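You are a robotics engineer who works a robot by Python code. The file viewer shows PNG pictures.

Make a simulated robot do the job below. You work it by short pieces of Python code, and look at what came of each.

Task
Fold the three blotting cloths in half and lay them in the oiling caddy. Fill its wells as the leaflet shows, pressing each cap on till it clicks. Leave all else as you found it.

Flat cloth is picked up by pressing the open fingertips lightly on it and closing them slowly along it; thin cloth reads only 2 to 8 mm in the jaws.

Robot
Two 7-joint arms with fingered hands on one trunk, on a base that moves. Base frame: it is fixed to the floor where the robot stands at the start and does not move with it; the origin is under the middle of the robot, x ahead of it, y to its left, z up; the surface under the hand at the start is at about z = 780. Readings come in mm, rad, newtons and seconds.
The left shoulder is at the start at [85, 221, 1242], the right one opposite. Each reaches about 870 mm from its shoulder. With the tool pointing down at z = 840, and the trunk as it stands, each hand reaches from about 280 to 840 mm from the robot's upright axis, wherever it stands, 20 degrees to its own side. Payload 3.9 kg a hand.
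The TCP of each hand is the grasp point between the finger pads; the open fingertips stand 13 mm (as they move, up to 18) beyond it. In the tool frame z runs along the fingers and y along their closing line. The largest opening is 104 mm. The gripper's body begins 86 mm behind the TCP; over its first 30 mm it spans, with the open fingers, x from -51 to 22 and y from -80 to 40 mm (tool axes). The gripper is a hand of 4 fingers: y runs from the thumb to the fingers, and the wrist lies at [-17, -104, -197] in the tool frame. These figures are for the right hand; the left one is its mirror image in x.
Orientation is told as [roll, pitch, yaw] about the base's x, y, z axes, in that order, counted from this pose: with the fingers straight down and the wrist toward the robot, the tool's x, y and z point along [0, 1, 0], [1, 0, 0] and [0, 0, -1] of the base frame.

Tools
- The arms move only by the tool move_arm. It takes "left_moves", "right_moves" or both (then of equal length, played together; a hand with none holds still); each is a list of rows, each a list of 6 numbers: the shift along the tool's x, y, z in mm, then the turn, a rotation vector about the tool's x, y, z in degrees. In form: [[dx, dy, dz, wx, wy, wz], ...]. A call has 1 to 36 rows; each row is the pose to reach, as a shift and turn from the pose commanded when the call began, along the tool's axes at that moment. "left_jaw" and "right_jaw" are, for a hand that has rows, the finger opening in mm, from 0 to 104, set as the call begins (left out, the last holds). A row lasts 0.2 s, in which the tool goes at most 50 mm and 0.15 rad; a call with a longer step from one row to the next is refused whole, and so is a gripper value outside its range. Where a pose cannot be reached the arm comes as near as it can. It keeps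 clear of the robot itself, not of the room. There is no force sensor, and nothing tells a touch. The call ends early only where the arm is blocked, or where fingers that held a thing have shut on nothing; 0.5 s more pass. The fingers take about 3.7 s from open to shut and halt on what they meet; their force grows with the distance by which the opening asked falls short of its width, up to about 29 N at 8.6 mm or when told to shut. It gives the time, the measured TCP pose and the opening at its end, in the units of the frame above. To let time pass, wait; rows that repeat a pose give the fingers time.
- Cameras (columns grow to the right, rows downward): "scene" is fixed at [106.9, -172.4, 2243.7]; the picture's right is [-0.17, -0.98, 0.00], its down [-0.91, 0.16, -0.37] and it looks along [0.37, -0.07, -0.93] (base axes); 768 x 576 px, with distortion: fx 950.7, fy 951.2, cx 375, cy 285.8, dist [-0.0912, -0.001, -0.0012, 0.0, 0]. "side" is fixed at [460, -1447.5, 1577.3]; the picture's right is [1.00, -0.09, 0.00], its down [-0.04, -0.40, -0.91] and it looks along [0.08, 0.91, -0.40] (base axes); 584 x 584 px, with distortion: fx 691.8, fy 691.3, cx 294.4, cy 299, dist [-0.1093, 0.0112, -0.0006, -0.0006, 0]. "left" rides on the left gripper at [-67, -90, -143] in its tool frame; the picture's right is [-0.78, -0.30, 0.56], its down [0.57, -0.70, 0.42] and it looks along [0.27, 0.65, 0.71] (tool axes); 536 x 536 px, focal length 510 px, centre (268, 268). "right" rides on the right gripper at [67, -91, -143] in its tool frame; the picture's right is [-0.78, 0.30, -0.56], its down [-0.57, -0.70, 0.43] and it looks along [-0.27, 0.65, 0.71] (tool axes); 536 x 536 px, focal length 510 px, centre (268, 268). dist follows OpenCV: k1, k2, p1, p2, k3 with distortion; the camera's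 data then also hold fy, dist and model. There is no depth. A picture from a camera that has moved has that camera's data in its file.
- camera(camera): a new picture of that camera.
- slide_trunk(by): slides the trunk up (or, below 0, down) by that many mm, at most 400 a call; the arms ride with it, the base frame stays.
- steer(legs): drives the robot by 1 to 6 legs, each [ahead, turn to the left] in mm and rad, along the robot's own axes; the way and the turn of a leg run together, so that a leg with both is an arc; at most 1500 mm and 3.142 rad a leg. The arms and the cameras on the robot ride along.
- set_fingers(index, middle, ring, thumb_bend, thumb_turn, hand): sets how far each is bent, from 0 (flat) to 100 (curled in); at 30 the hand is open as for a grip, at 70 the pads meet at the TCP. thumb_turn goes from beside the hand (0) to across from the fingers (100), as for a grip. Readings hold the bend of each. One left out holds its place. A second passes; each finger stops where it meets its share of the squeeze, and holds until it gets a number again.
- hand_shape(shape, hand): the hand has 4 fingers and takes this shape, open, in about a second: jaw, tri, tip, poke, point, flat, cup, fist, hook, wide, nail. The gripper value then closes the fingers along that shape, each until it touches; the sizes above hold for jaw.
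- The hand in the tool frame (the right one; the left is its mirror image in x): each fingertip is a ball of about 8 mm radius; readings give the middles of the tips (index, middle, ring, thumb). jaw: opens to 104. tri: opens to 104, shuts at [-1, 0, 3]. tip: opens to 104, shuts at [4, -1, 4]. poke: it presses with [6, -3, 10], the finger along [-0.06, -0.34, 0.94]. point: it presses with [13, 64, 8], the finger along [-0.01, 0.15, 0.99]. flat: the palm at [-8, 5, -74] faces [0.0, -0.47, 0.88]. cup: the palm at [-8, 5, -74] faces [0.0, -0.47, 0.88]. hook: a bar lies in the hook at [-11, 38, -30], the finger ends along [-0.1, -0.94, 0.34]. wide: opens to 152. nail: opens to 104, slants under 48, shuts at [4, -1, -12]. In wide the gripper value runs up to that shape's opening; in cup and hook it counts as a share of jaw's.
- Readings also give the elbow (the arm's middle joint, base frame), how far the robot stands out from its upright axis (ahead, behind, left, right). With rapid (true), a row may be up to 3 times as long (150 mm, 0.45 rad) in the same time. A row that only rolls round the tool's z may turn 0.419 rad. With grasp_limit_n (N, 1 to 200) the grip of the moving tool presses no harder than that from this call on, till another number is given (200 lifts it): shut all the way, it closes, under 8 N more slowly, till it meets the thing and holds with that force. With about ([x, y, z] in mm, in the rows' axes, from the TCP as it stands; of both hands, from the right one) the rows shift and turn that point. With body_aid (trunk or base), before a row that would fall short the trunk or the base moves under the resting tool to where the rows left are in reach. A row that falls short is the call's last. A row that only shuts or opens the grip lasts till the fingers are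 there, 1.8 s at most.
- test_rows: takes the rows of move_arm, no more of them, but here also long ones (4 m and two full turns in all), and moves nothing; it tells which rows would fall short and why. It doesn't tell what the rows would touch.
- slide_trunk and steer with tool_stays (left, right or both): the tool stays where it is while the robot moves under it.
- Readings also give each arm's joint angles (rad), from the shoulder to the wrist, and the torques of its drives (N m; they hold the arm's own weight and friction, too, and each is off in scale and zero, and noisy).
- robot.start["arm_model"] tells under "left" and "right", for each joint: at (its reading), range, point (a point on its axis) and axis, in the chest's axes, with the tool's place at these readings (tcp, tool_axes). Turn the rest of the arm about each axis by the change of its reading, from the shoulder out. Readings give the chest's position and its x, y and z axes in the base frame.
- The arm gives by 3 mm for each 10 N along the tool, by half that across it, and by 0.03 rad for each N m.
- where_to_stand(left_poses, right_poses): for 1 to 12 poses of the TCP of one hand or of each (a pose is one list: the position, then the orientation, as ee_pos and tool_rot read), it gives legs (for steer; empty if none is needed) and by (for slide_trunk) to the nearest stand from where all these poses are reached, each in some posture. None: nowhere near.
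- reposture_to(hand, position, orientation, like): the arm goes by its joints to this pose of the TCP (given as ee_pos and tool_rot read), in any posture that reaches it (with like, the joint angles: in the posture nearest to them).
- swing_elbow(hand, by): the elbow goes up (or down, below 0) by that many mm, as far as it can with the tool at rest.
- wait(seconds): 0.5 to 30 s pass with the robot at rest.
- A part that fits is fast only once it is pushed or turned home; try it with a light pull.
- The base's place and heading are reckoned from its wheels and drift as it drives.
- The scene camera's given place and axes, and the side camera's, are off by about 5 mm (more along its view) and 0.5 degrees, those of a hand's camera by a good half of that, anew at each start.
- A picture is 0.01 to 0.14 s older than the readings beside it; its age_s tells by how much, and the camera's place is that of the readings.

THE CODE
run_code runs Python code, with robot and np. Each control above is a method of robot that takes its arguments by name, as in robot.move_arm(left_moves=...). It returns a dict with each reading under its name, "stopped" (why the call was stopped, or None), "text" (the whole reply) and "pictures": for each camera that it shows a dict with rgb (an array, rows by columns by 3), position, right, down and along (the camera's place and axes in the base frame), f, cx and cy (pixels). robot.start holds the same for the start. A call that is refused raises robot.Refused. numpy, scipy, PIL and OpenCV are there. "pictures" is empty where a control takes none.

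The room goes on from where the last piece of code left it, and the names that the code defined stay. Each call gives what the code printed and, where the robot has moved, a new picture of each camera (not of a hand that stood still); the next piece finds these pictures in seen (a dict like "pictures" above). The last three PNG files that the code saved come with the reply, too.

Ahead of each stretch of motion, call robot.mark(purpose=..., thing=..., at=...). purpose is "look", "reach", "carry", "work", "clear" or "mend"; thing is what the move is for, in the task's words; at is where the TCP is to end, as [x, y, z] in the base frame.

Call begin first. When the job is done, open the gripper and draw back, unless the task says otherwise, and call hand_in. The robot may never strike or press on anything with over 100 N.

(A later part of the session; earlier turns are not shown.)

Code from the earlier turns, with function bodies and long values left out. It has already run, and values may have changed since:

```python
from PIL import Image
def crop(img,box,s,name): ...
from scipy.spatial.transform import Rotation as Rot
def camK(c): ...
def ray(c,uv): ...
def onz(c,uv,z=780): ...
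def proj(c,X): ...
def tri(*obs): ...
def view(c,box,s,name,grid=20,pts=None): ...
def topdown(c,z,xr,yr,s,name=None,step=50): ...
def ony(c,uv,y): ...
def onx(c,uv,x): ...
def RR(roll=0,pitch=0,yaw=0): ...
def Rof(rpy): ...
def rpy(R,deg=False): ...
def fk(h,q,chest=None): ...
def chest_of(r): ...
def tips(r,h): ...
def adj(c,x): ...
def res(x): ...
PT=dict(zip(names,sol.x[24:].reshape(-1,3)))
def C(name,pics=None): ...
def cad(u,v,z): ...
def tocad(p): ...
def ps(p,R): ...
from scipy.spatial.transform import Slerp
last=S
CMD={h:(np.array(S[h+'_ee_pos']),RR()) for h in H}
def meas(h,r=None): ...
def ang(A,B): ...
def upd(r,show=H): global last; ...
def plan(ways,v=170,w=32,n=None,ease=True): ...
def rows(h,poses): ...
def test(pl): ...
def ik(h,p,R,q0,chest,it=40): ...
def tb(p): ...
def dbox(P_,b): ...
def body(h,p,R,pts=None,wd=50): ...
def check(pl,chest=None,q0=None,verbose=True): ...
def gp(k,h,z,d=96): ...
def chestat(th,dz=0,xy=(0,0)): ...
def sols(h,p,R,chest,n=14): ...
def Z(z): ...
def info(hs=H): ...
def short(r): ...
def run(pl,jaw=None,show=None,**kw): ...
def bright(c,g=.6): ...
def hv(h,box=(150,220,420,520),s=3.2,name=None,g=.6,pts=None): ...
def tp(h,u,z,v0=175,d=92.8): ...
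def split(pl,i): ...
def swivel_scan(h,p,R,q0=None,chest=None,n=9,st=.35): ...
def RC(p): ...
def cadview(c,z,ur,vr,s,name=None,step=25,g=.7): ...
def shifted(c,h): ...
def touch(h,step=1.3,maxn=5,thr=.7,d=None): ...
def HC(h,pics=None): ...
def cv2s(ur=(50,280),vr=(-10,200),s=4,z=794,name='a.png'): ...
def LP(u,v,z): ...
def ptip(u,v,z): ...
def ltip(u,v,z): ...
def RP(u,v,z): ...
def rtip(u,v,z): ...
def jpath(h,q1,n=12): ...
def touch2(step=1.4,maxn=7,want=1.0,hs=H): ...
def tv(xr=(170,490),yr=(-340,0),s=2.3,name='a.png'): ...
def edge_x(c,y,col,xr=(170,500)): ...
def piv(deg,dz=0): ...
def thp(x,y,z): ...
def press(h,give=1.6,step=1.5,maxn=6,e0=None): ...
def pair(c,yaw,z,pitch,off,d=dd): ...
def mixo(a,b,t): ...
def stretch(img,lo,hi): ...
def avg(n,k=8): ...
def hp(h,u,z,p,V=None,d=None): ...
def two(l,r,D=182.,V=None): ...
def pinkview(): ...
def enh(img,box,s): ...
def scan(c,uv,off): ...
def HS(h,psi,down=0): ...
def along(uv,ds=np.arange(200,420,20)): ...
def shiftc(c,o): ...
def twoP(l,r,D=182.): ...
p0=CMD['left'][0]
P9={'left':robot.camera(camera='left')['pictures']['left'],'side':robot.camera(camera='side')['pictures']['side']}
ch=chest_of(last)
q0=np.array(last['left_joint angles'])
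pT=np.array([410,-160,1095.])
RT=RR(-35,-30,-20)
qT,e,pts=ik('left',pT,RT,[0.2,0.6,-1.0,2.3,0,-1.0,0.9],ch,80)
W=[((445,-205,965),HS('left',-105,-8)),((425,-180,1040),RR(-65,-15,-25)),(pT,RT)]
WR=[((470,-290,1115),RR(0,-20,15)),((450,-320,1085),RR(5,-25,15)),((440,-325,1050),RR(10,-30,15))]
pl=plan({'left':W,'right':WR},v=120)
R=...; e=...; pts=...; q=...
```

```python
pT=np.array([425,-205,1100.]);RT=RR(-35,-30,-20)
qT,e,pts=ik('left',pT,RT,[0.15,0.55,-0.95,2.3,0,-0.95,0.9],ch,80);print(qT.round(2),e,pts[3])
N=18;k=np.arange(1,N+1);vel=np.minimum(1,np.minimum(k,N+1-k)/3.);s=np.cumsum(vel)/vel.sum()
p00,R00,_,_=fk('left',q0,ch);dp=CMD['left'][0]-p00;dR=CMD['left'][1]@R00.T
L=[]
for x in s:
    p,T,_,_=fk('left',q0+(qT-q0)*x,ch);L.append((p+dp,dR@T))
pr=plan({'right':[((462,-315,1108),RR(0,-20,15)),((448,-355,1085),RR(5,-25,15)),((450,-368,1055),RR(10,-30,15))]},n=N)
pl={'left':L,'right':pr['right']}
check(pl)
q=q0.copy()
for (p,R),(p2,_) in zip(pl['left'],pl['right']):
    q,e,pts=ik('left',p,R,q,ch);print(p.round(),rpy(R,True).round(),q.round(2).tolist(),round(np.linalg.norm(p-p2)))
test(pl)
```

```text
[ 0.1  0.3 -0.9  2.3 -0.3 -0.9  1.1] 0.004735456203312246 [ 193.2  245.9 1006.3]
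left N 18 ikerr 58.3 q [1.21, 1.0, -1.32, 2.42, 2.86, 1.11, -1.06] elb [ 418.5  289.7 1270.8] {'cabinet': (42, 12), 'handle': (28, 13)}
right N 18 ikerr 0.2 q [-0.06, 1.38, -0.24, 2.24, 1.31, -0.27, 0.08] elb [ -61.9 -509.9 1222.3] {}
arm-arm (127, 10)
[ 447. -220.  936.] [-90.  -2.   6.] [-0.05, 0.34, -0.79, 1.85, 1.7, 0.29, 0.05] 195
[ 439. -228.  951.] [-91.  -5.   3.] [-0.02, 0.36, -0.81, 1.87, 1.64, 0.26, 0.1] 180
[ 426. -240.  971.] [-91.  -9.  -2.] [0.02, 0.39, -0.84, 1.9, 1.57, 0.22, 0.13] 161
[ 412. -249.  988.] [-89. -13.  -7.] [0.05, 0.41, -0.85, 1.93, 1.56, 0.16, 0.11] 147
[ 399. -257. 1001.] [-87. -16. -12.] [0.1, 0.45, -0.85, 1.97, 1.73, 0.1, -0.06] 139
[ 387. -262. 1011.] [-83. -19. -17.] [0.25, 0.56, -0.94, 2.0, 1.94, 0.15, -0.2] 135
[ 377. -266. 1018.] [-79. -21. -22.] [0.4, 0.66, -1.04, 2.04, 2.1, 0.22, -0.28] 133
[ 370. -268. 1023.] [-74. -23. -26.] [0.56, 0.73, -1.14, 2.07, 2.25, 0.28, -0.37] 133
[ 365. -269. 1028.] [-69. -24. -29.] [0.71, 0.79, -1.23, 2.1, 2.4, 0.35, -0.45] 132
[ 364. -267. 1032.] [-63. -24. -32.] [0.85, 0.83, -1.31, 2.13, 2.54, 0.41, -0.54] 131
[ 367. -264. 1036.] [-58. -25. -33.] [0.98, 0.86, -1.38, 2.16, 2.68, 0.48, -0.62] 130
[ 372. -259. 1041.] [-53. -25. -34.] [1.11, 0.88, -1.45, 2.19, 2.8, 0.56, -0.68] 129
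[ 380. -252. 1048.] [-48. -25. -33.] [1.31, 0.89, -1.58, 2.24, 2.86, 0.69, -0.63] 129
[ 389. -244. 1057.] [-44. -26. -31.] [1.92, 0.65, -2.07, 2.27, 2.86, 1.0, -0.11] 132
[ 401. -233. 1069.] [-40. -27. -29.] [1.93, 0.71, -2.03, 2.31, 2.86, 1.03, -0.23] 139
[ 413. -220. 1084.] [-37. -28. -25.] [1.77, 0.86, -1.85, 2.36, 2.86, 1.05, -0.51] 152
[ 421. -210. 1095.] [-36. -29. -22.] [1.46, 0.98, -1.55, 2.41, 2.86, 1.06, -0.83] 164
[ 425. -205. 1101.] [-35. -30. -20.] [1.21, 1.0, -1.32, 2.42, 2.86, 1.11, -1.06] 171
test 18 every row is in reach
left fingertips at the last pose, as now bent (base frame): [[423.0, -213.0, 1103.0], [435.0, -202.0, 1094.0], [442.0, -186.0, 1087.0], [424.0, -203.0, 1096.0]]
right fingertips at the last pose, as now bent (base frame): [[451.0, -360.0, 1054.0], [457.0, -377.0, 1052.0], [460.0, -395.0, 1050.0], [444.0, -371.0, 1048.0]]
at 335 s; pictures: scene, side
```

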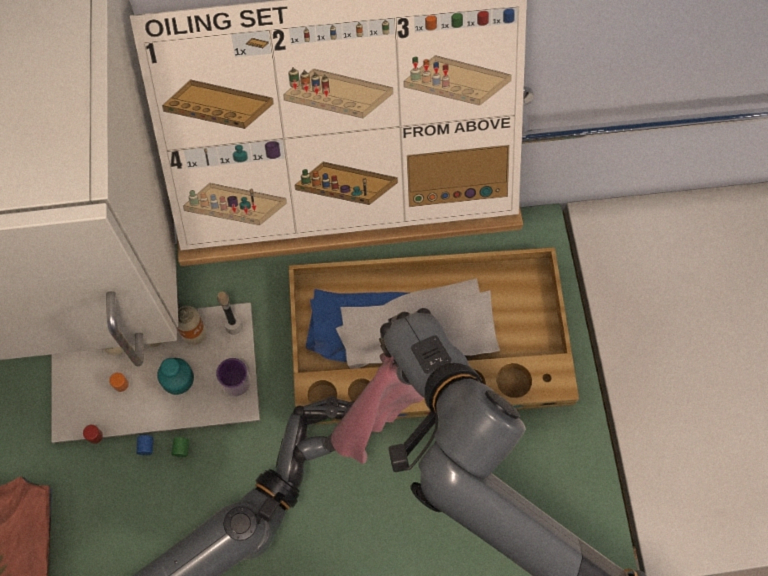

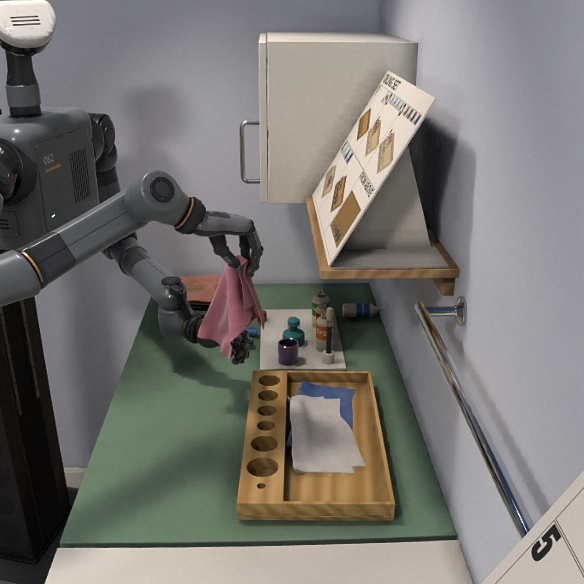

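```python
pr=plan({'right':[((462,-325,1100),RR(0,-16,15)),((452,-352,1048),RR(0,-14,15))]},v=130)
check(pr)
Rr=pr['right'][-1];qr,_,ptsr=ik('right',*Rr,last['right_joint angles'],ch);Br=body('right',*Rr,ptsr)
md=[]
for x in np.linspace(0,1,15):
    p,T,pts,_=fk('left',q0+(qT-q0)*x,ch);a=body('left',p,T,pts)
    md.append((int((np.linalg.norm(a[:,None,:3]-Br[None,:,:3],axis=2)-a[:,None,3]-Br[None,:,3]).min()),int(np.linalg.norm(p-Rr[0]))))
print(md)
assert min(m[0] for m in md)>60 and max(m[1] for m in md)<195
robot.mark(purpose='work',thing='pink blotting cloth',at=[float(x) for x in Rr[0]])
run(pr)
robot.mark(purpose='work',thing='pink blotting cloth',at=[float(x) for x in pT])
def repo(h,p,R,q):
    r=robot.reposture_to(hand=h,position=[float(x) for x in p],orientation=[float(x) for x in rpy(R)],like=[float(x) for x in q])
    CMD[h]=(np.array(p,float),R);upd(r,[h]);print(r[h+'_joint angles']);return r
repo('left',pT,RT,qT)
s=robot.camera(camera='side')['pictures']['side'];view(bright(s,.7),(130,200,350,420),4,'a.png',20)
```

```text
right N 7 ikerr 0.2 q [0.14, 1.27, -0.38, 2.3, 0.88, -0.75, 0.42] elb [ -23.4 -509.3 1195.5] {}
arm-arm (240, 0)
[(245, 182), (221, 155), (193, 134), (170, 122), (151, 117), (136, 117), (125, 119), (118, 122), (113, 123), (110, 123), (109, 122), (112, 123), (119, 128), (132, 139), (150, 158)]
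t=336.4 right [ 451.2 -352.5 1048.1] [  0.1 -14.2  15. ] w 0.0 err [-0.8 -0.5  0.1] 0.24 elb [-25.0, -509.0, 1195.1]
Traceback (most recent call last):
  File "code168", line 16, in <module>
    repo('left',pT,RT,qT)
    ~~~~^^^^^^^^^^^^^^^^^
  File "code168", line 14, in repo
    r=robot.reposture_to(hand=h,position=[float(x) for x in p],orientation=[float(x) for x in rpy(R)],like=[float(x) for x in q])
Refused: it found no way there; nothing moved
at 337 s; pictures: scene, right, side
```

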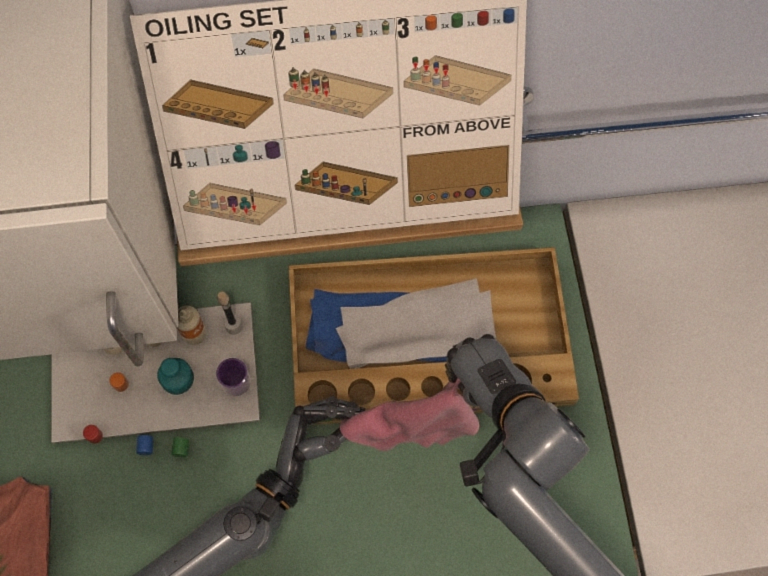

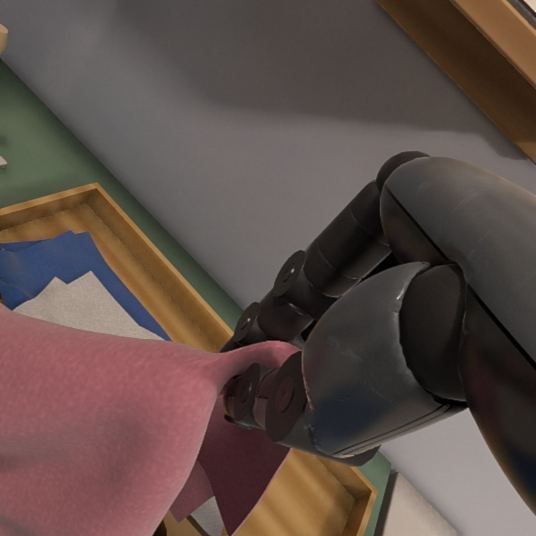

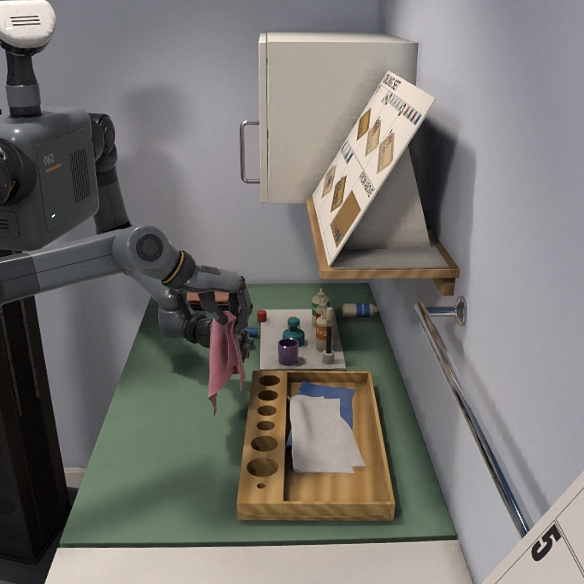

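```python
pT=np.array([430,-180,1075.]);RT=RR(-55,-18,-22)
qT,e,pts=ik('left',pT,RT,[0.0,0.47,-0.7,2.23,0.6,-0.6,0.75],ch,80);print(qT.round(2),e,pts[3])
md=[]
for x in np.linspace(0,1,10):
    p,T,pts,_=fk('left',q0+(qT-q0)*x,ch);a=body('left',p,T,pts)
    md.append((int((np.linalg.norm(a[:,None,:3]-Br[None,:,:3],axis=2)-a[:,None,3]-Br[None,:,3]).min()),int(np.linalg.norm(p-Rr[0]))))
print(md)
assert min(m[0] for m in md)>60 and max(m[1] for m in md)<195
robot.mark(purpose='work',thing='pink blotting cloth',at=[float(x) for x in pT])
try:
    repo('left',pT,RT,qT)
except robot.Refused as e: print('refused',e)
```

```text
[-0.1  0.4 -0.6  2.3  0.3 -0.7  0.9] 0.0009251172822145788 [ 162.7  274.3 1008.3]
[(245, 182), (220, 153), (193, 134), (173, 126), (159, 125), (152, 129), (150, 136), (154, 145), (164, 157), (180, 175)]
refused it found no way there; nothing moved
at 338 s; pictures: scene, side
```

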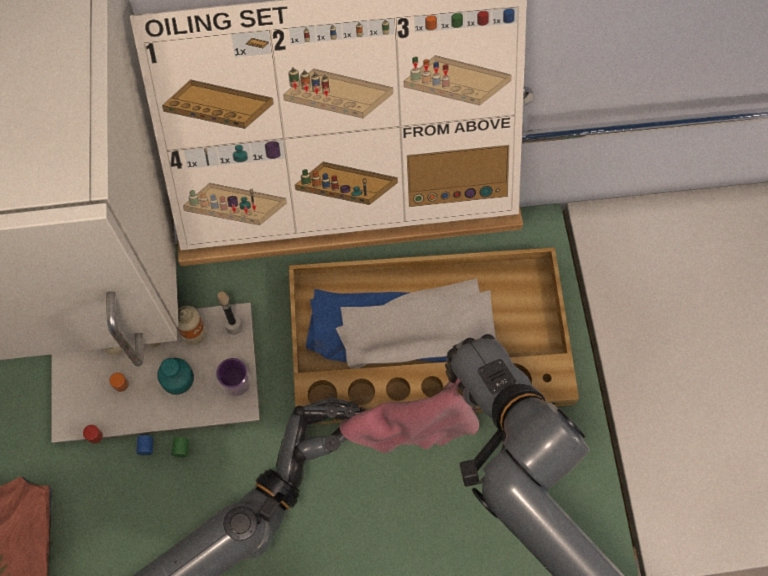

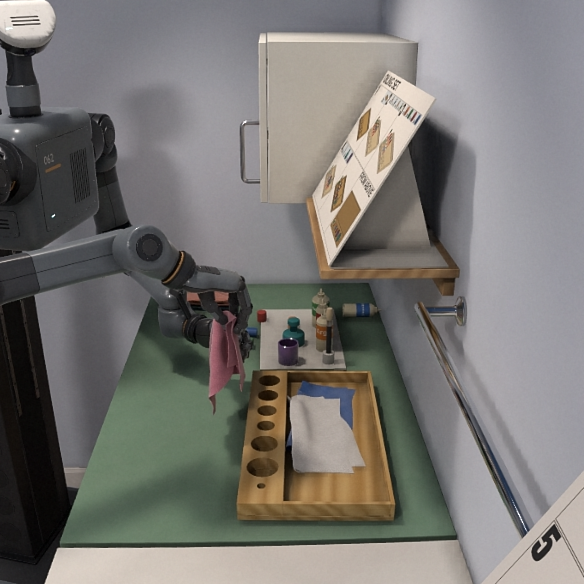

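```python
def sim(pl,h,pr=True):
    q=np.array(last[h+'_joint angles']);ch=chest_of(last);pp,RRp=CMD[h]
    for (p,R) in pl[h]:
        g=Slerp([0,1],Rot.from_matrix([RRp,R]))
        for s in(.25,.5,.75,1): q,e,pts=ik(h,pp+(p-pp)*s,g(s).as_matrix(),q,ch)
        pp,RRp=p,R
        if pr: print(p.round(),rpy(R,True).round(),q.round(2).tolist(),pts[3].round(),round(e,1))
    return q
W=[((446,-210,965),RR(-86,0,-10)),((434,-198,1030),RR(-64,-10,-24)),((425,-195,1095),RR(-38,-26,-22))]
pl=plan({'left':W},v=120);sim(pl,'left')
```

```text
[ 451. -215.  932.] [-90.  -0.   6.] [-0.04, 0.37, -0.78, 1.86, 1.82, 0.28, -0.02] [ 166.  271. 1008.] 0.0
[ 450. -214.  940.] [-89.  -0.   2.] [0.03, 0.46, -0.79, 1.89, 1.98, 0.25, -0.08] [ 192.  288. 1017.] 0.1
[ 448. -212.  953.] [-87.  -0.  -4.] [0.15, 0.59, -0.84, 1.92, 2.16, 0.22, -0.12] [ 235.  309. 1039.] 0.0
[ 446. -210.  966.] [-86.  -0. -10.] [0.27, 0.71, -0.9, 1.95, 2.28, 0.19, -0.12] [ 273.  323. 1066.] 0.0
[ 443. -207.  981.] [-81.  -3. -13.] [0.43, 0.83, -1.01, 2.01, 2.42, 0.26, -0.18] [ 313.  334. 1103.] 0.0
[ 440. -203.  997.] [-75.  -6. -16.] [0.59, 0.93, -1.12, 2.07, 2.55, 0.3, -0.25] [ 345.  338. 1143.] 0.0
[ 437. -200. 1013.] [-70.  -8. -20.] [0.77, 1.02, -1.22, 2.12, 2.68, 0.33, -0.32] [ 370.  338. 1185.] 0.0
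[ 434. -198. 1028.] [-65. -10. -24.] [0.97, 1.08, -1.35, 2.16, 2.78, 0.35, -0.36] [ 390.  332. 1230.] 0.0
[ 432. -197. 1042.] [-59. -13. -23.] [1.16, 1.1, -1.49, 2.23, 2.84, 0.49, -0.39] [ 404.  320. 1269.] 0.0
[ 430. -196. 1056.] [-54. -16. -22.] [1.45, 1.07, -1.72, 2.3, 2.86, 0.67, -0.31] [ 418.  292. 1325.] 0.0
[ 428. -196. 1070.] [-49. -19. -22.] [2.05, 0.74, -2.22, 2.34, 2.86, 1.0, 0.14] [ 405.  171. 1448.] 0.3
[ 426. -195. 1083.] [-44. -23. -22.] [2.12, 0.72, -2.2, 2.37, 2.86, 1.05, 0.04] [ 394.  162. 1466.] 21.5
[ 425. -195. 1091.] [-40. -25. -22.] [2.07, 0.8, -2.11, 2.4, 2.86, 1.05, -0.15] [ 400.  183. 1457.] 35.9
[ 425. -195. 1095.] [-38. -26. -22.] [1.98, 0.97, -2.01, 2.43, 2.86, 0.97, -0.35] [ 402.  234. 1442.] 45.1
at 338 s; pictures: none, as the robot has not moved
```

```python
for W in[[((447,-212,950),HS('left',-98,-16)),((434,-198,1025),RR(-72,-8,-16)),((425,-195,1095),RR(-38,-26,-20))]]:
    pl=plan({'left':W},v=120);sim(pl,'left');print()
```

```text
[ 451. -215.  929.] [-91.   0.   7.] [-0.05, 0.34, -0.79, 1.83, 1.64, 0.29, 0.15] [ 159.  264. 1005.] 0.1
[ 450. -215.  932.] [-94.   0.   4.] [0.01, 0.38, -0.86, 1.8, 1.46, 0.34, 0.42] [ 177.  271. 1009.] 0.2
[ 449. -214.  938.] [-99.   1.  -1.] [0.12, 0.47, -0.99, 1.75, 1.29, 0.45, 0.74] [ 215.  280. 1021.] 0.0
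[ 448. -213.  946.] [-104.    0.   -6.] [0.23, 0.52, -1.11, 1.69, 1.18, 0.57, 0.99] [ 247.  282. 1033.] 0.2
[ 446. -211.  954.] [-103.   -1.   -8.] [0.27, 0.56, -1.14, 1.71, 1.15, 0.57, 1.05] [ 259.  288. 1041.] 0.0
[ 444. -209.  966.] [-97.  -3. -10.] [0.21, 0.6, -1.04, 1.83, 1.22, 0.39, 0.88] [ 248.  304. 1042.] 0.0
[ 442. -206.  980.] [-91.  -4. -11.] [0.07, 0.55, -0.83, 1.94, 1.34, 0.11, 0.6] [ 211.  307. 1030.] 0.1
[ 439. -203.  995.] [-85.  -6. -12.] [-0.14, 0.29, -0.59, 2.02, 1.06, -0.28, 0.57] [ 133.  263. 1004.] 0.0
[ 436. -200. 1010.] [-79.  -7. -14.] [-0.18, 0.21, -0.56, 2.09, 0.83, -0.45, 0.65] [ 116.  246. 1000.] 0.0
[ 434. -198. 1024.] [-73.  -8. -16.] [-0.18, 0.18, -0.55, 2.16, 0.66, -0.59, 0.71] [112. 236. 999.] 0.0
[ 432. -197. 1036.] [-67. -11. -16.] [-0.19, 0.14, -0.57, 2.2, 0.5, -0.66, 0.72] [106. 226. 998.] 0.2
[ 431. -197. 1049.] [-62. -14. -16.] [-0.2, 0.11, -0.6, 2.24, 0.35, -0.72, 0.72] [101. 216. 997.] 0.2
[ 429. -196. 1061.] [-56. -17. -17.] [-0.2, 0.08, -0.63, 2.28, 0.21, -0.78, 0.72] [100. 208. 997.] 0.1
[ 428. -195. 1072.] [-50. -20. -17.] [-0.19, 0.06, -0.67, 2.3, 0.08, -0.84, 0.71] [100. 200. 997.] 0.1
[ 426. -195. 1084.] [-44. -23. -18.] [-0.17, 0.04, -0.72, 2.32, -0.05, -0.89, 0.7] [103. 193. 996.] 0.1
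[ 425. -195. 1091.] [-40. -25. -19.] [-0.15, 0.03, -0.75, 2.33, -0.13, -0.93, 0.69] [107. 189. 996.] 0.0
[ 425. -195. 1095.] [-38. -26. -20.] [-0.14, 0.03, -0.76, 2.33, -0.17, -0.95, 0.68] [109. 187. 996.] 0.0
at 338 s; pictures: none, as the robot has not moved
```

```python
a,b=split(pl,9)
robot.mark(purpose='work',thing='pink blotting cloth',at=[425,-195,1095])
run(a);q=last['left_joint angles'];print(q)
if q[5]<0 and last['left_elbow'][2]<1100:
    run(b);print(last['left_joint angles'])
s=robot.camera(camera='side')['pictures']['side'];view(bright(s,.7),(130,200,350,420),4,'a.png',20)
```

```text
t=340.0 left [ 436.6 -199.7 1009.8] [-79.   -6.9 -14. ] w 0.0 err [ 0.2  0.1 -0. ] 0.19 elb [117.1, 248.0, 999.9]
[-0.178, 0.225, -0.564, 2.094, 0.829, -0.44, 0.658]
t=342.1 left [ 424.9 -195.  1094.9] [-38.1 -25.9 -20.1] w 0.0 err [-0.1 -0.  -0.1] 0.21 elb [155.0, 228.0, 998.0]
[-0.028, 0.211, -0.791, 2.334, -0.182, -0.935, 0.916]
at 343 s; pictures: scene, left, side, a.png
```

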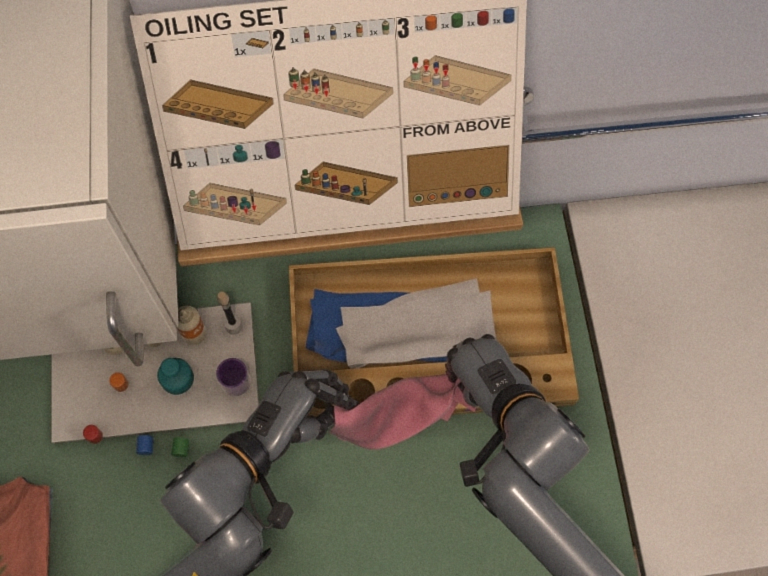

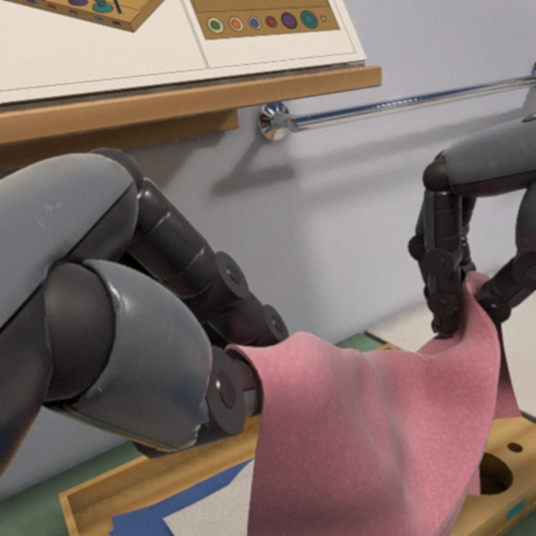

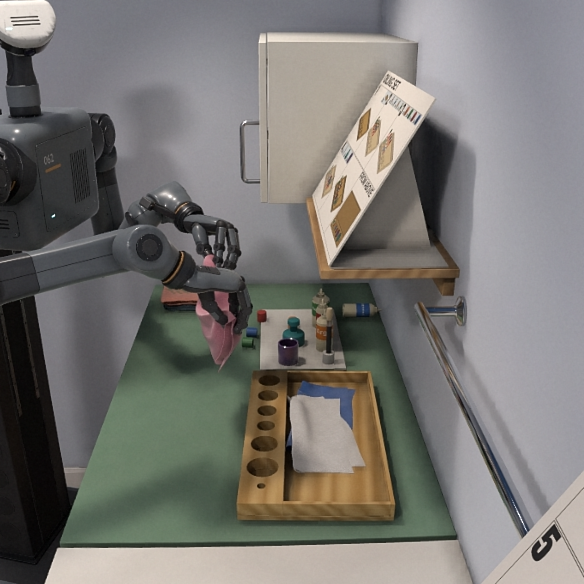

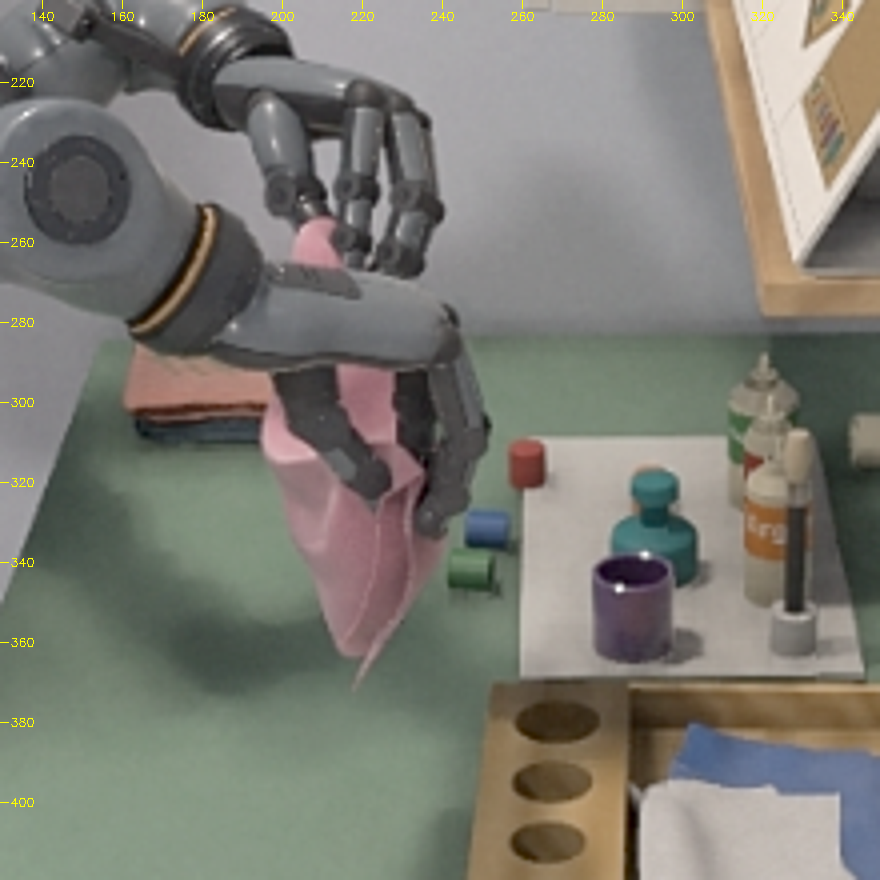

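```python
pl=plan({'right':[((440,-318,985),RR(8,-14,15))]},v=140)
check(pl)
robot.mark(purpose='clear',thing='pink blotting cloth',at=[430,-410,990])
run(pl)
pl=plan({'right':[((438,-345,990),RR(14,-12,12)),((425,-415,985),RR(30,-10,5))]},v=80)
check(pl)
run(pl,jaw=50)
print(last['right_joint angles'])
robot.wait(seconds=1.5)
P10={'left':robot.camera(camera='left')['pictures']['left'],'right':robot.camera(camera='right')['pictures']['right']}
P10['scene']=avg('scene',4);P10['side']=avg('side',4)
view(bright(P10['side'],.7),(130,220,330,440),4.5,'a.png',20)
view(bright(P10['scene'],.7),(280,350,480,520),5,'b.png',20)
```

```text
right N 5 ikerr 0.1 q [0.09, 1.16, -0.48, 2.24, 0.86, -0.65, 0.38] elb [ -29.2 -495.2 1161.7] {}
arm-arm (152, 3)
t=343.9 right [ 439.5 -318.8  984.6] [  8.1 -14.1  15. ] w 0.0 err [-0.5 -0.8 -0.4] 0.13 elb [-30.0, -495.1, 1162.0]
right N 9 ikerr 0.2 q [0.05, 1.28, -0.25, 1.93, 1.84, -0.68, -0.13] elb [ -39.7 -507.6 1197.3] {}
arm-arm (157, 0)
t=346.4 right [ 424.6 -415.8  985. ] [ 30.1 -10.3   4.8] w 49.9 err [-0.4 -0.8  0. ] 0.37 elb [-42.0, -506.2, 1193.0]
[0.04, 1.264, -0.232, 1.932, 1.826, -0.693, -0.126]
at 352 s; pictures: scene, right, side, a.png, b.png
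```

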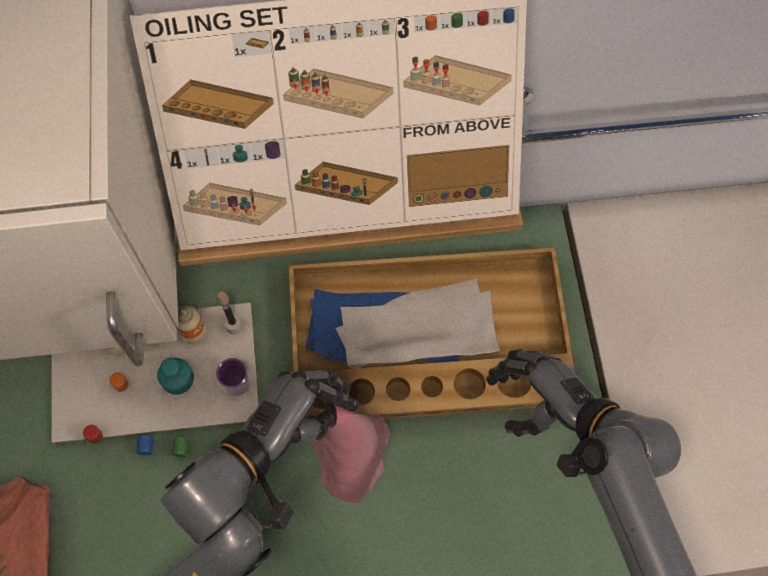

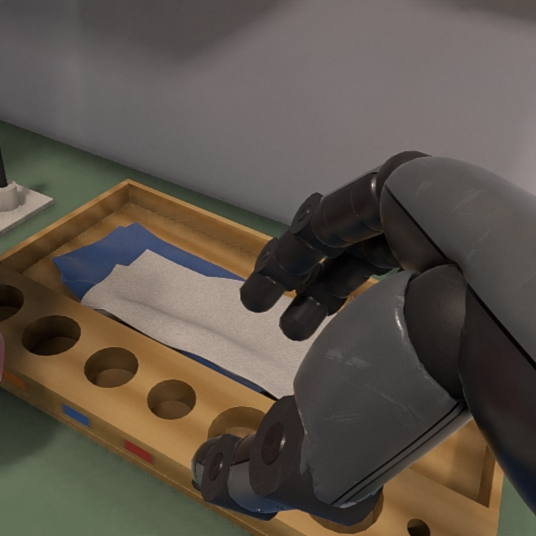

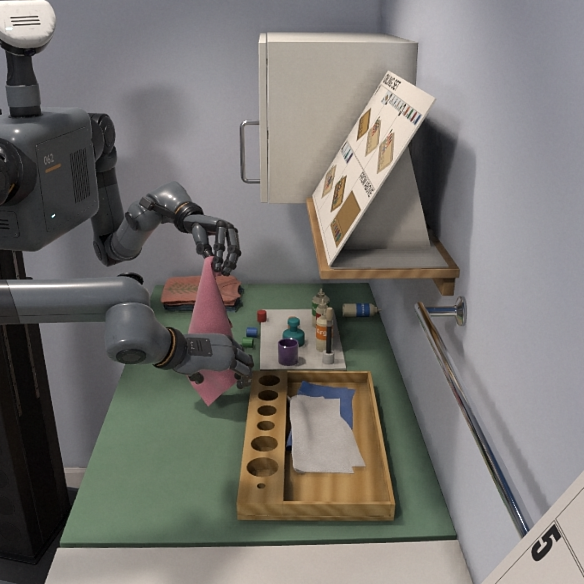

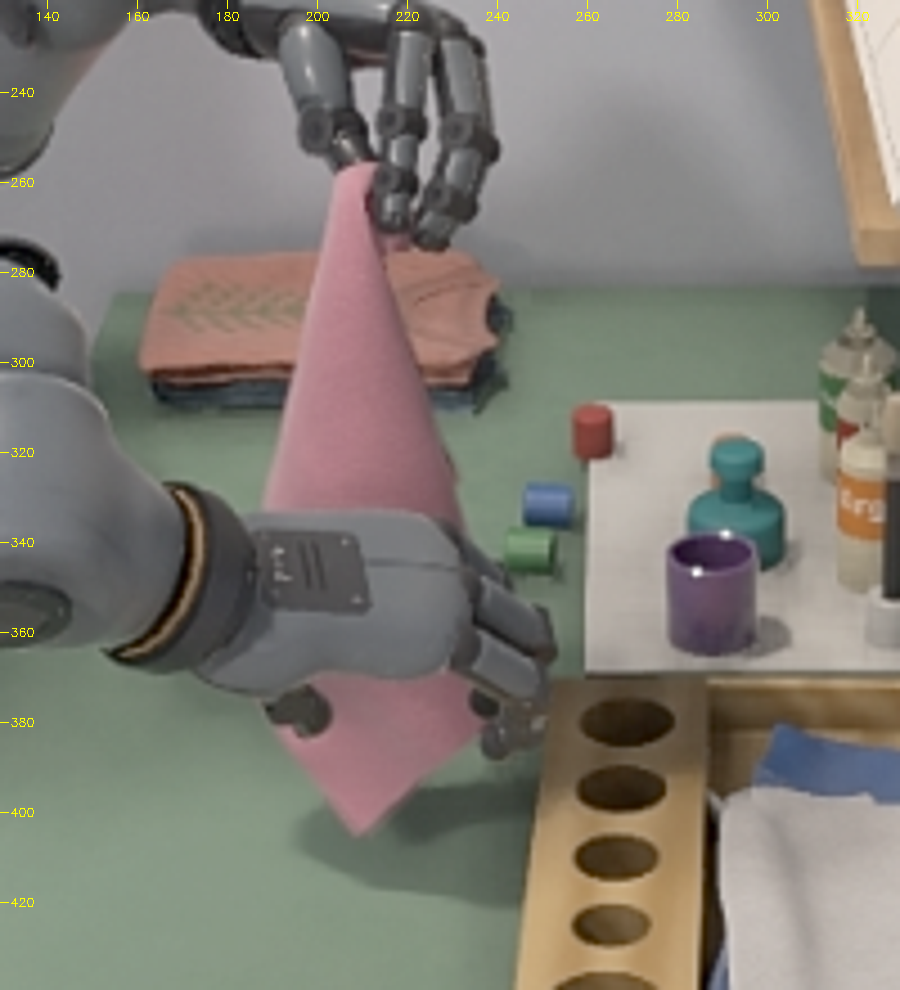

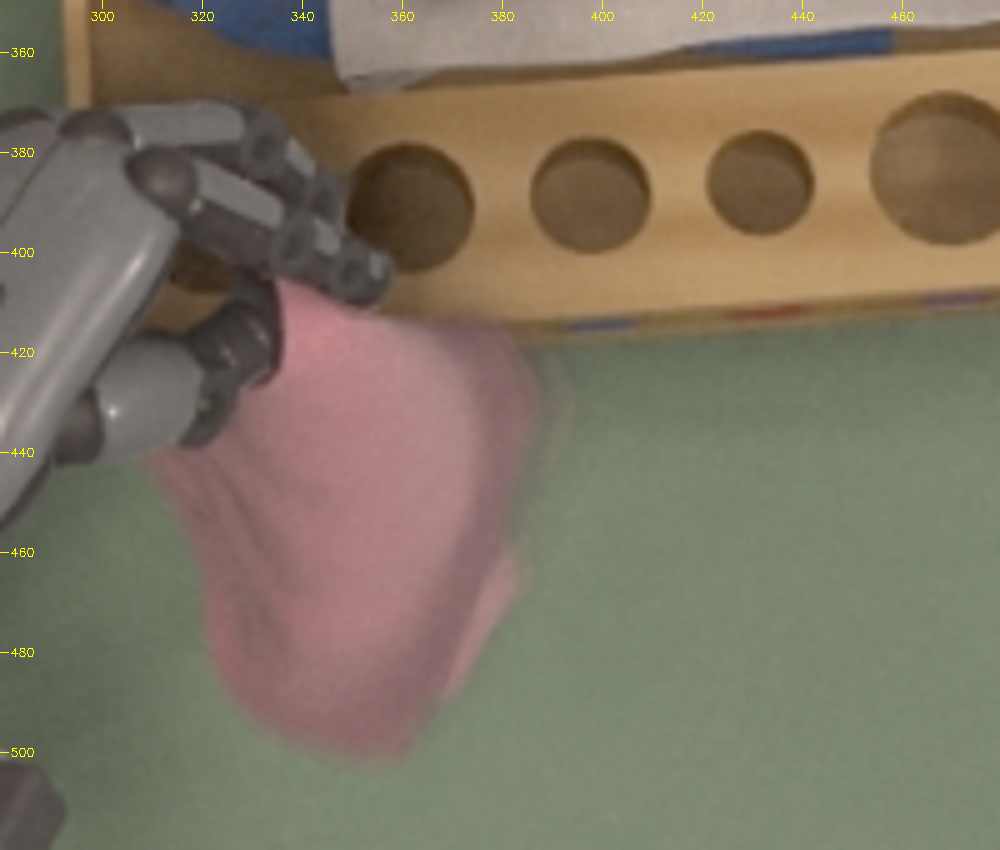

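```python
robot.wait(seconds=2)
P10={'left':robot.camera(camera='left')['pictures']['left'],'right':robot.camera(camera='right')['pictures']['right']}
P10['scene']=avg('scene',3);P10['side']=avg('side',3)
Image.fromarray(bright(P10['left'],.8)).resize((804,804)).save('a.png')
view(bright(P10['scene'],.6),(260,380,420,520),6,'b.png',20)
sc=C('scene',P10);sd=C('side',P10)
print(tri((sd,(209.5,405)),(sc,(383,464))))
```

```text
(array([ 401.1, -236.5,  807.4]), [1.6, 1.6])
at 354 s; pictures: scene, side, a.png, b.png
```

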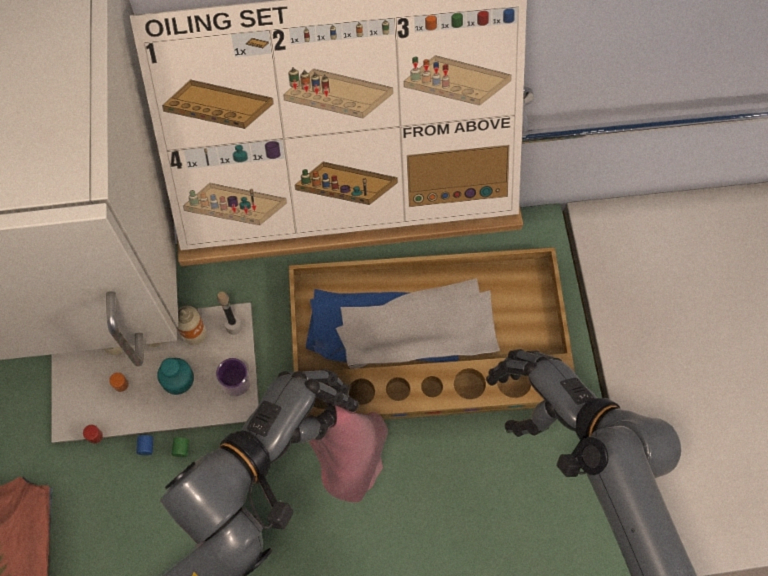

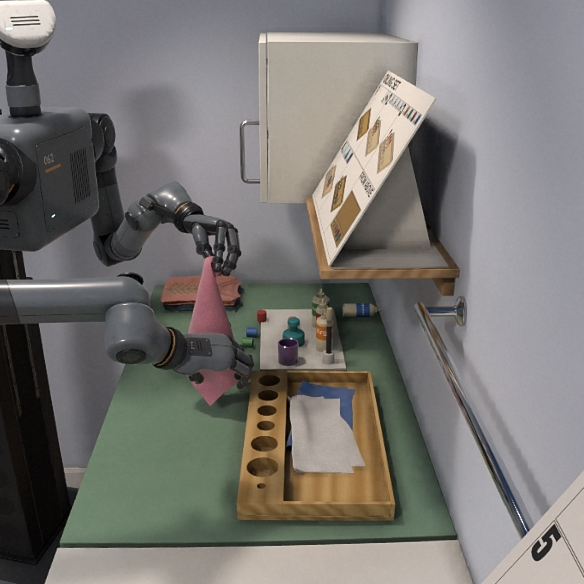

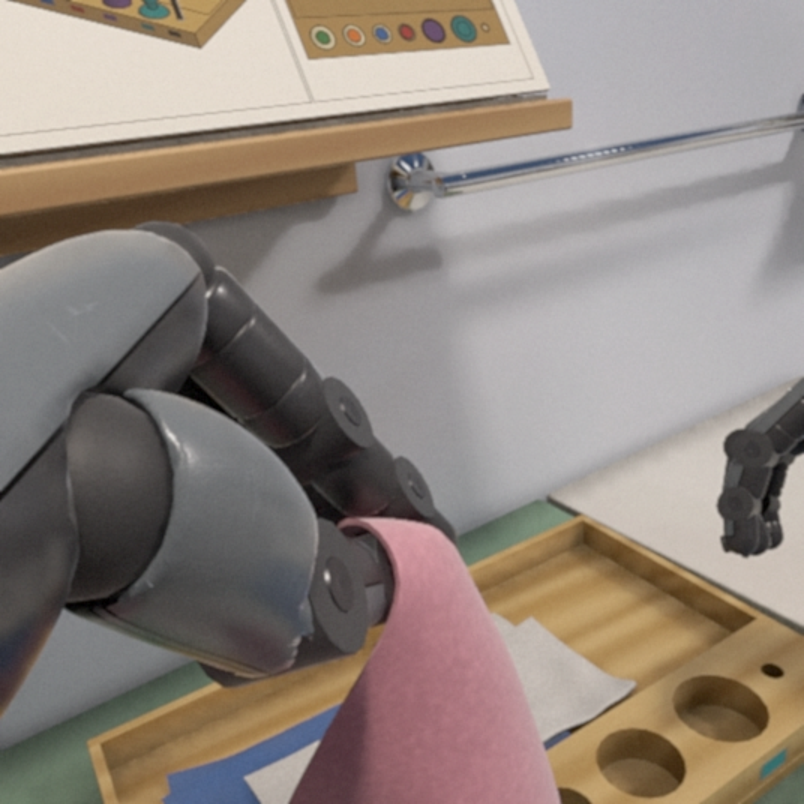

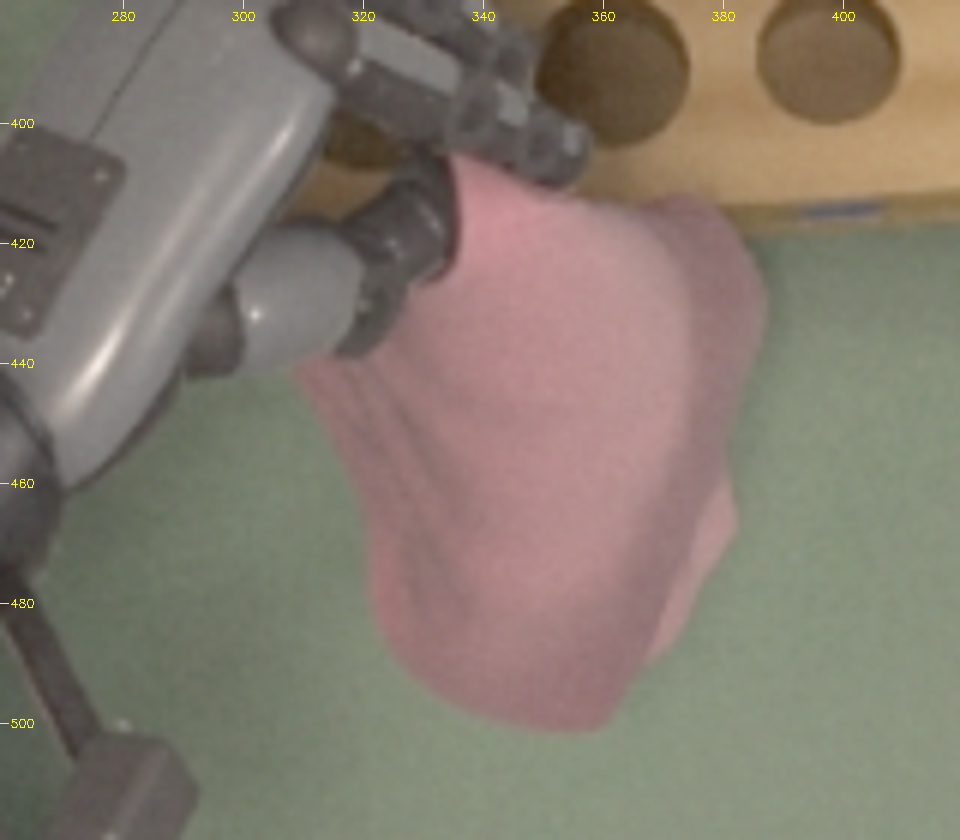

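```python
ch=chest_of(last)
for yw,ro,pi_ in[(-95,-20,-30),(-110,-15,-35),(-120,-10,-35)]:
    pT=np.array([385,-300,1105.]);RT=RR(ro,pi_,yw)
    pl=plan({'left':[(pT,RT)]},v=120)
    print(yw);check(pl)
for psi in(90,110,130):
    print('psi',psi)
    swivel_scan('right',np.array([420,-380,905.]),HS('right',psi,0),q0=[-0.2,0.6,-0.5,1.9,1.6,-0.6,0],n=3,st=.45)
```

```text
-95
left N 13 ikerr 0.1 q [0.88, 0.53, -0.85, 1.88, 1.63, -0.79, -0.24] elb [ 395.7  208.2 1145.1] {'cabinet': (25, 11), 'handle': (-4, 12)}
arm-arm (151, 12)
-110
left N 15 ikerr 0.1 q [0.95, 0.5, -0.84, 1.71, 1.99, -0.9, -0.68] elb [ 405.5  191.  1161. ] {'cabinet': (3, 14), 'handle': (-18, 12), 'shelf': (45, 14)}
arm-arm (151, 14)
-120
left N 16 ikerr 0.2 q [1.0, 0.46, -0.84, 1.61, 2.08, -1.01, -0.85] elb [ 409.7  174.5 1169.7] {'cabinet': (-3, 14), 'handle': (-29, 15), 'shelf': (31, 15)}
arm-arm (150, 15)
psi 90
-2 [  75. -459. 1113.] [0.4, 0.8, -0.6, 0.9, 2.8, -1.3, -0.5] 0.2 {'table': 56, 'caddy': 48}
-1 [  61. -441. 1088.] [0.3, 0.7, -0.4, 0.9, 2.5, -1.4, -0.4] 0.2 {'table': 56, 'caddy': 48}
0 [  57. -416. 1064.] [0.3, 0.6, -0.1, 1.0, 2.3, -1.4, -0.3] 0.0 {'table': 56, 'caddy': 48}
1 [  64. -384. 1043.] [0.2, 0.4, 0.2, 1.0, 2.0, -1.5, -0.2] 0.2 {'table': 56, 'caddy': 48}
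2 [  84. -351. 1031.] [0.3, 0.3, 0.5, 1.0, 1.7, -1.7, -0.2] 0.2 {'table': 56, 'caddy': 48}
psi 110
-2 [ 176. -396. 1108.] [0.7, 0.4, 0.4, 0.4, 1.5, -2.0, -0.4] 13.4 {'table': 56, 'caddy': 40}
-1 [ 176. -396. 1108.] [0.7, 0.4, 0.4, 0.4, 1.5, -2.0, -0.4] 13.3 {'table': 56, 'caddy': 40}
0 [ 176. -396. 1108.] [0.7, 0.4, 0.4, 0.4, 1.5, -2.0, -0.4] 13.3 {'table': 56, 'caddy': 40}
1 [ 182. -383. 1103.] [0.7, 0.3, 0.7, 0.4, 1.2, -2.0, -0.4] 12.7 {'table': 56, 'caddy': 40}
2 [ 158. -383. 1084.] [0.6, 0.4, 0.5, 0.6, 1.5, -2.0, -0.3] 18.2 {'table': 56, 'caddy': 40}
psi 130
-2 [ 218. -401. 1160.] [0.9, 0.5, -0.2, 0.2, 1.9, -2.0, -0.6] 36.2 {'table': 56, 'caddy': 24}
-1 [ 203. -411. 1152.] [0.8, 0.5, -0.2, 0.3, 1.9, -2.0, -0.5] 40.9 {'table': 56, 'caddy': 24}
0 [ 196. -396. 1128.] [0.8, 0.5, -0.0, 0.4, 1.7, -2.0, -0.4] 34.3 {'table': 56, 'caddy': 24}
1 [ 177. -413. 1126.] [0.7, 0.6, -0.1, 0.5, 1.9, -2.0, -0.4] 39.6 {'table': 56, 'caddy': 24}
2 [ 169. -416. 1121.] [0.7, 0.6, -0.1, 0.5, 1.9, -2.0, -0.4] 43.0 {'table': 56, 'caddy': 24}
at 354 s; pictures: none, as the robot has not moved
```

```python
pT=np.array([335,-265,1105.]);RT=RR(-28,-28,-118)
swivel_scan('left',pT,RT,q0=[0.5,0.1,-0.7,2.0,1.2,-1.3,-0.3],n=4)
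for psi in(80,100):
    print('psi',psi)
    swivel_scan('right',np.array([365,-390,905.]),HS('right',psi,0),q0=[-0.2,0.6,-0.5,1.9,1.6,-0.6,0],n=3,st=.45)
```

```text
-3 [ 418.  175. 1190.] [1.1, 0.5, -0.9, 1.6, 2.2, -1.1, -0.7] 0.1 {'cabinet': 4, 'handle': -30, 'shelf': 48}
-2 [ 397.  164. 1147.] [0.9, 0.4, -0.8, 1.6, 2.0, -1.3, -0.6] 0.1 {'cabinet': 15, 'handle': -8, 'shelf': 48}
-1 [ 368.  145. 1110.] [0.8, 0.3, -0.6, 1.7, 1.8, -1.4, -0.5] 0.1 {'cabinet': 30, 'handle': 22, 'shelf': 48}
0 [ 333.  116. 1082.] [0.7, 0.1, -0.5, 1.7, 1.7, -1.6, -0.5] 0.2 {'cabinet': 51, 'handle': 53, 'shelf': 48}
1 [ 296.   82. 1067.] [0.6, -0.1, -0.3, 1.6, 1.5, -1.8, -0.5] 0.1 {'shelf': 48}
2 [ 260.   44. 1066.] [0.6, -0.3, -0.2, 1.6, 1.3, -1.9, -0.5] 0.0 {'shelf': 48}
3 [ 240.   22. 1072.] [0.6, -0.4, -0.1, 1.6, 1.2, -2.0, -0.6] 0.2 {'shelf': 48}
psi 80
-2 [ -21. -466. 1112.] [0.1, 1.0, -0.4, 1.2, 2.9, -1.1, -0.5] 0.0 {'table': 56}
-1 [ -34. -441. 1085.] [-0.0, 0.8, -0.2, 1.3, 2.6, -1.2, -0.4] 0.2 {'table': 56}
0 [ -37. -405. 1054.] [-0.1, 0.6, 0.0, 1.3, 2.3, -1.3, -0.3] 0.0 {'table': 56}
1 [ -25. -363. 1027.] [-0.1, 0.4, 0.3, 1.3, 2.0, -1.4, -0.2] 0.2 {'table': 56}
2 [   3. -321. 1008.] [-0.0, 0.2, 0.5, 1.4, 1.8, -1.6, -0.1] 0.2 {'table': 56}
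psi 100
-2 [  75. -466. 1122.] [0.4, 0.9, -0.7, 0.8, 2.8, -1.5, -0.5] 0.2 {'table': 56}
-1 [  59. -451. 1098.] [0.3, 0.8, -0.4, 0.9, 2.5, -1.6, -0.4] 0.2 {'table': 56}
0 [  53. -428. 1074.] [0.3, 0.7, -0.1, 0.9, 2.3, -1.6, -0.3] 0.0 {'table': 56}
1 [  59. -400. 1052.] [0.2, 0.5, 0.2, 1.0, 2.0, -1.7, -0.2] 0.2 {'table': 56}
2 [  77. -369. 1038.] [0.3, 0.4, 0.4, 1.0, 1.7, -1.9, -0.2] 0.1 {'table': 56}
at 354 s; pictures: none, as the robot has not moved
```

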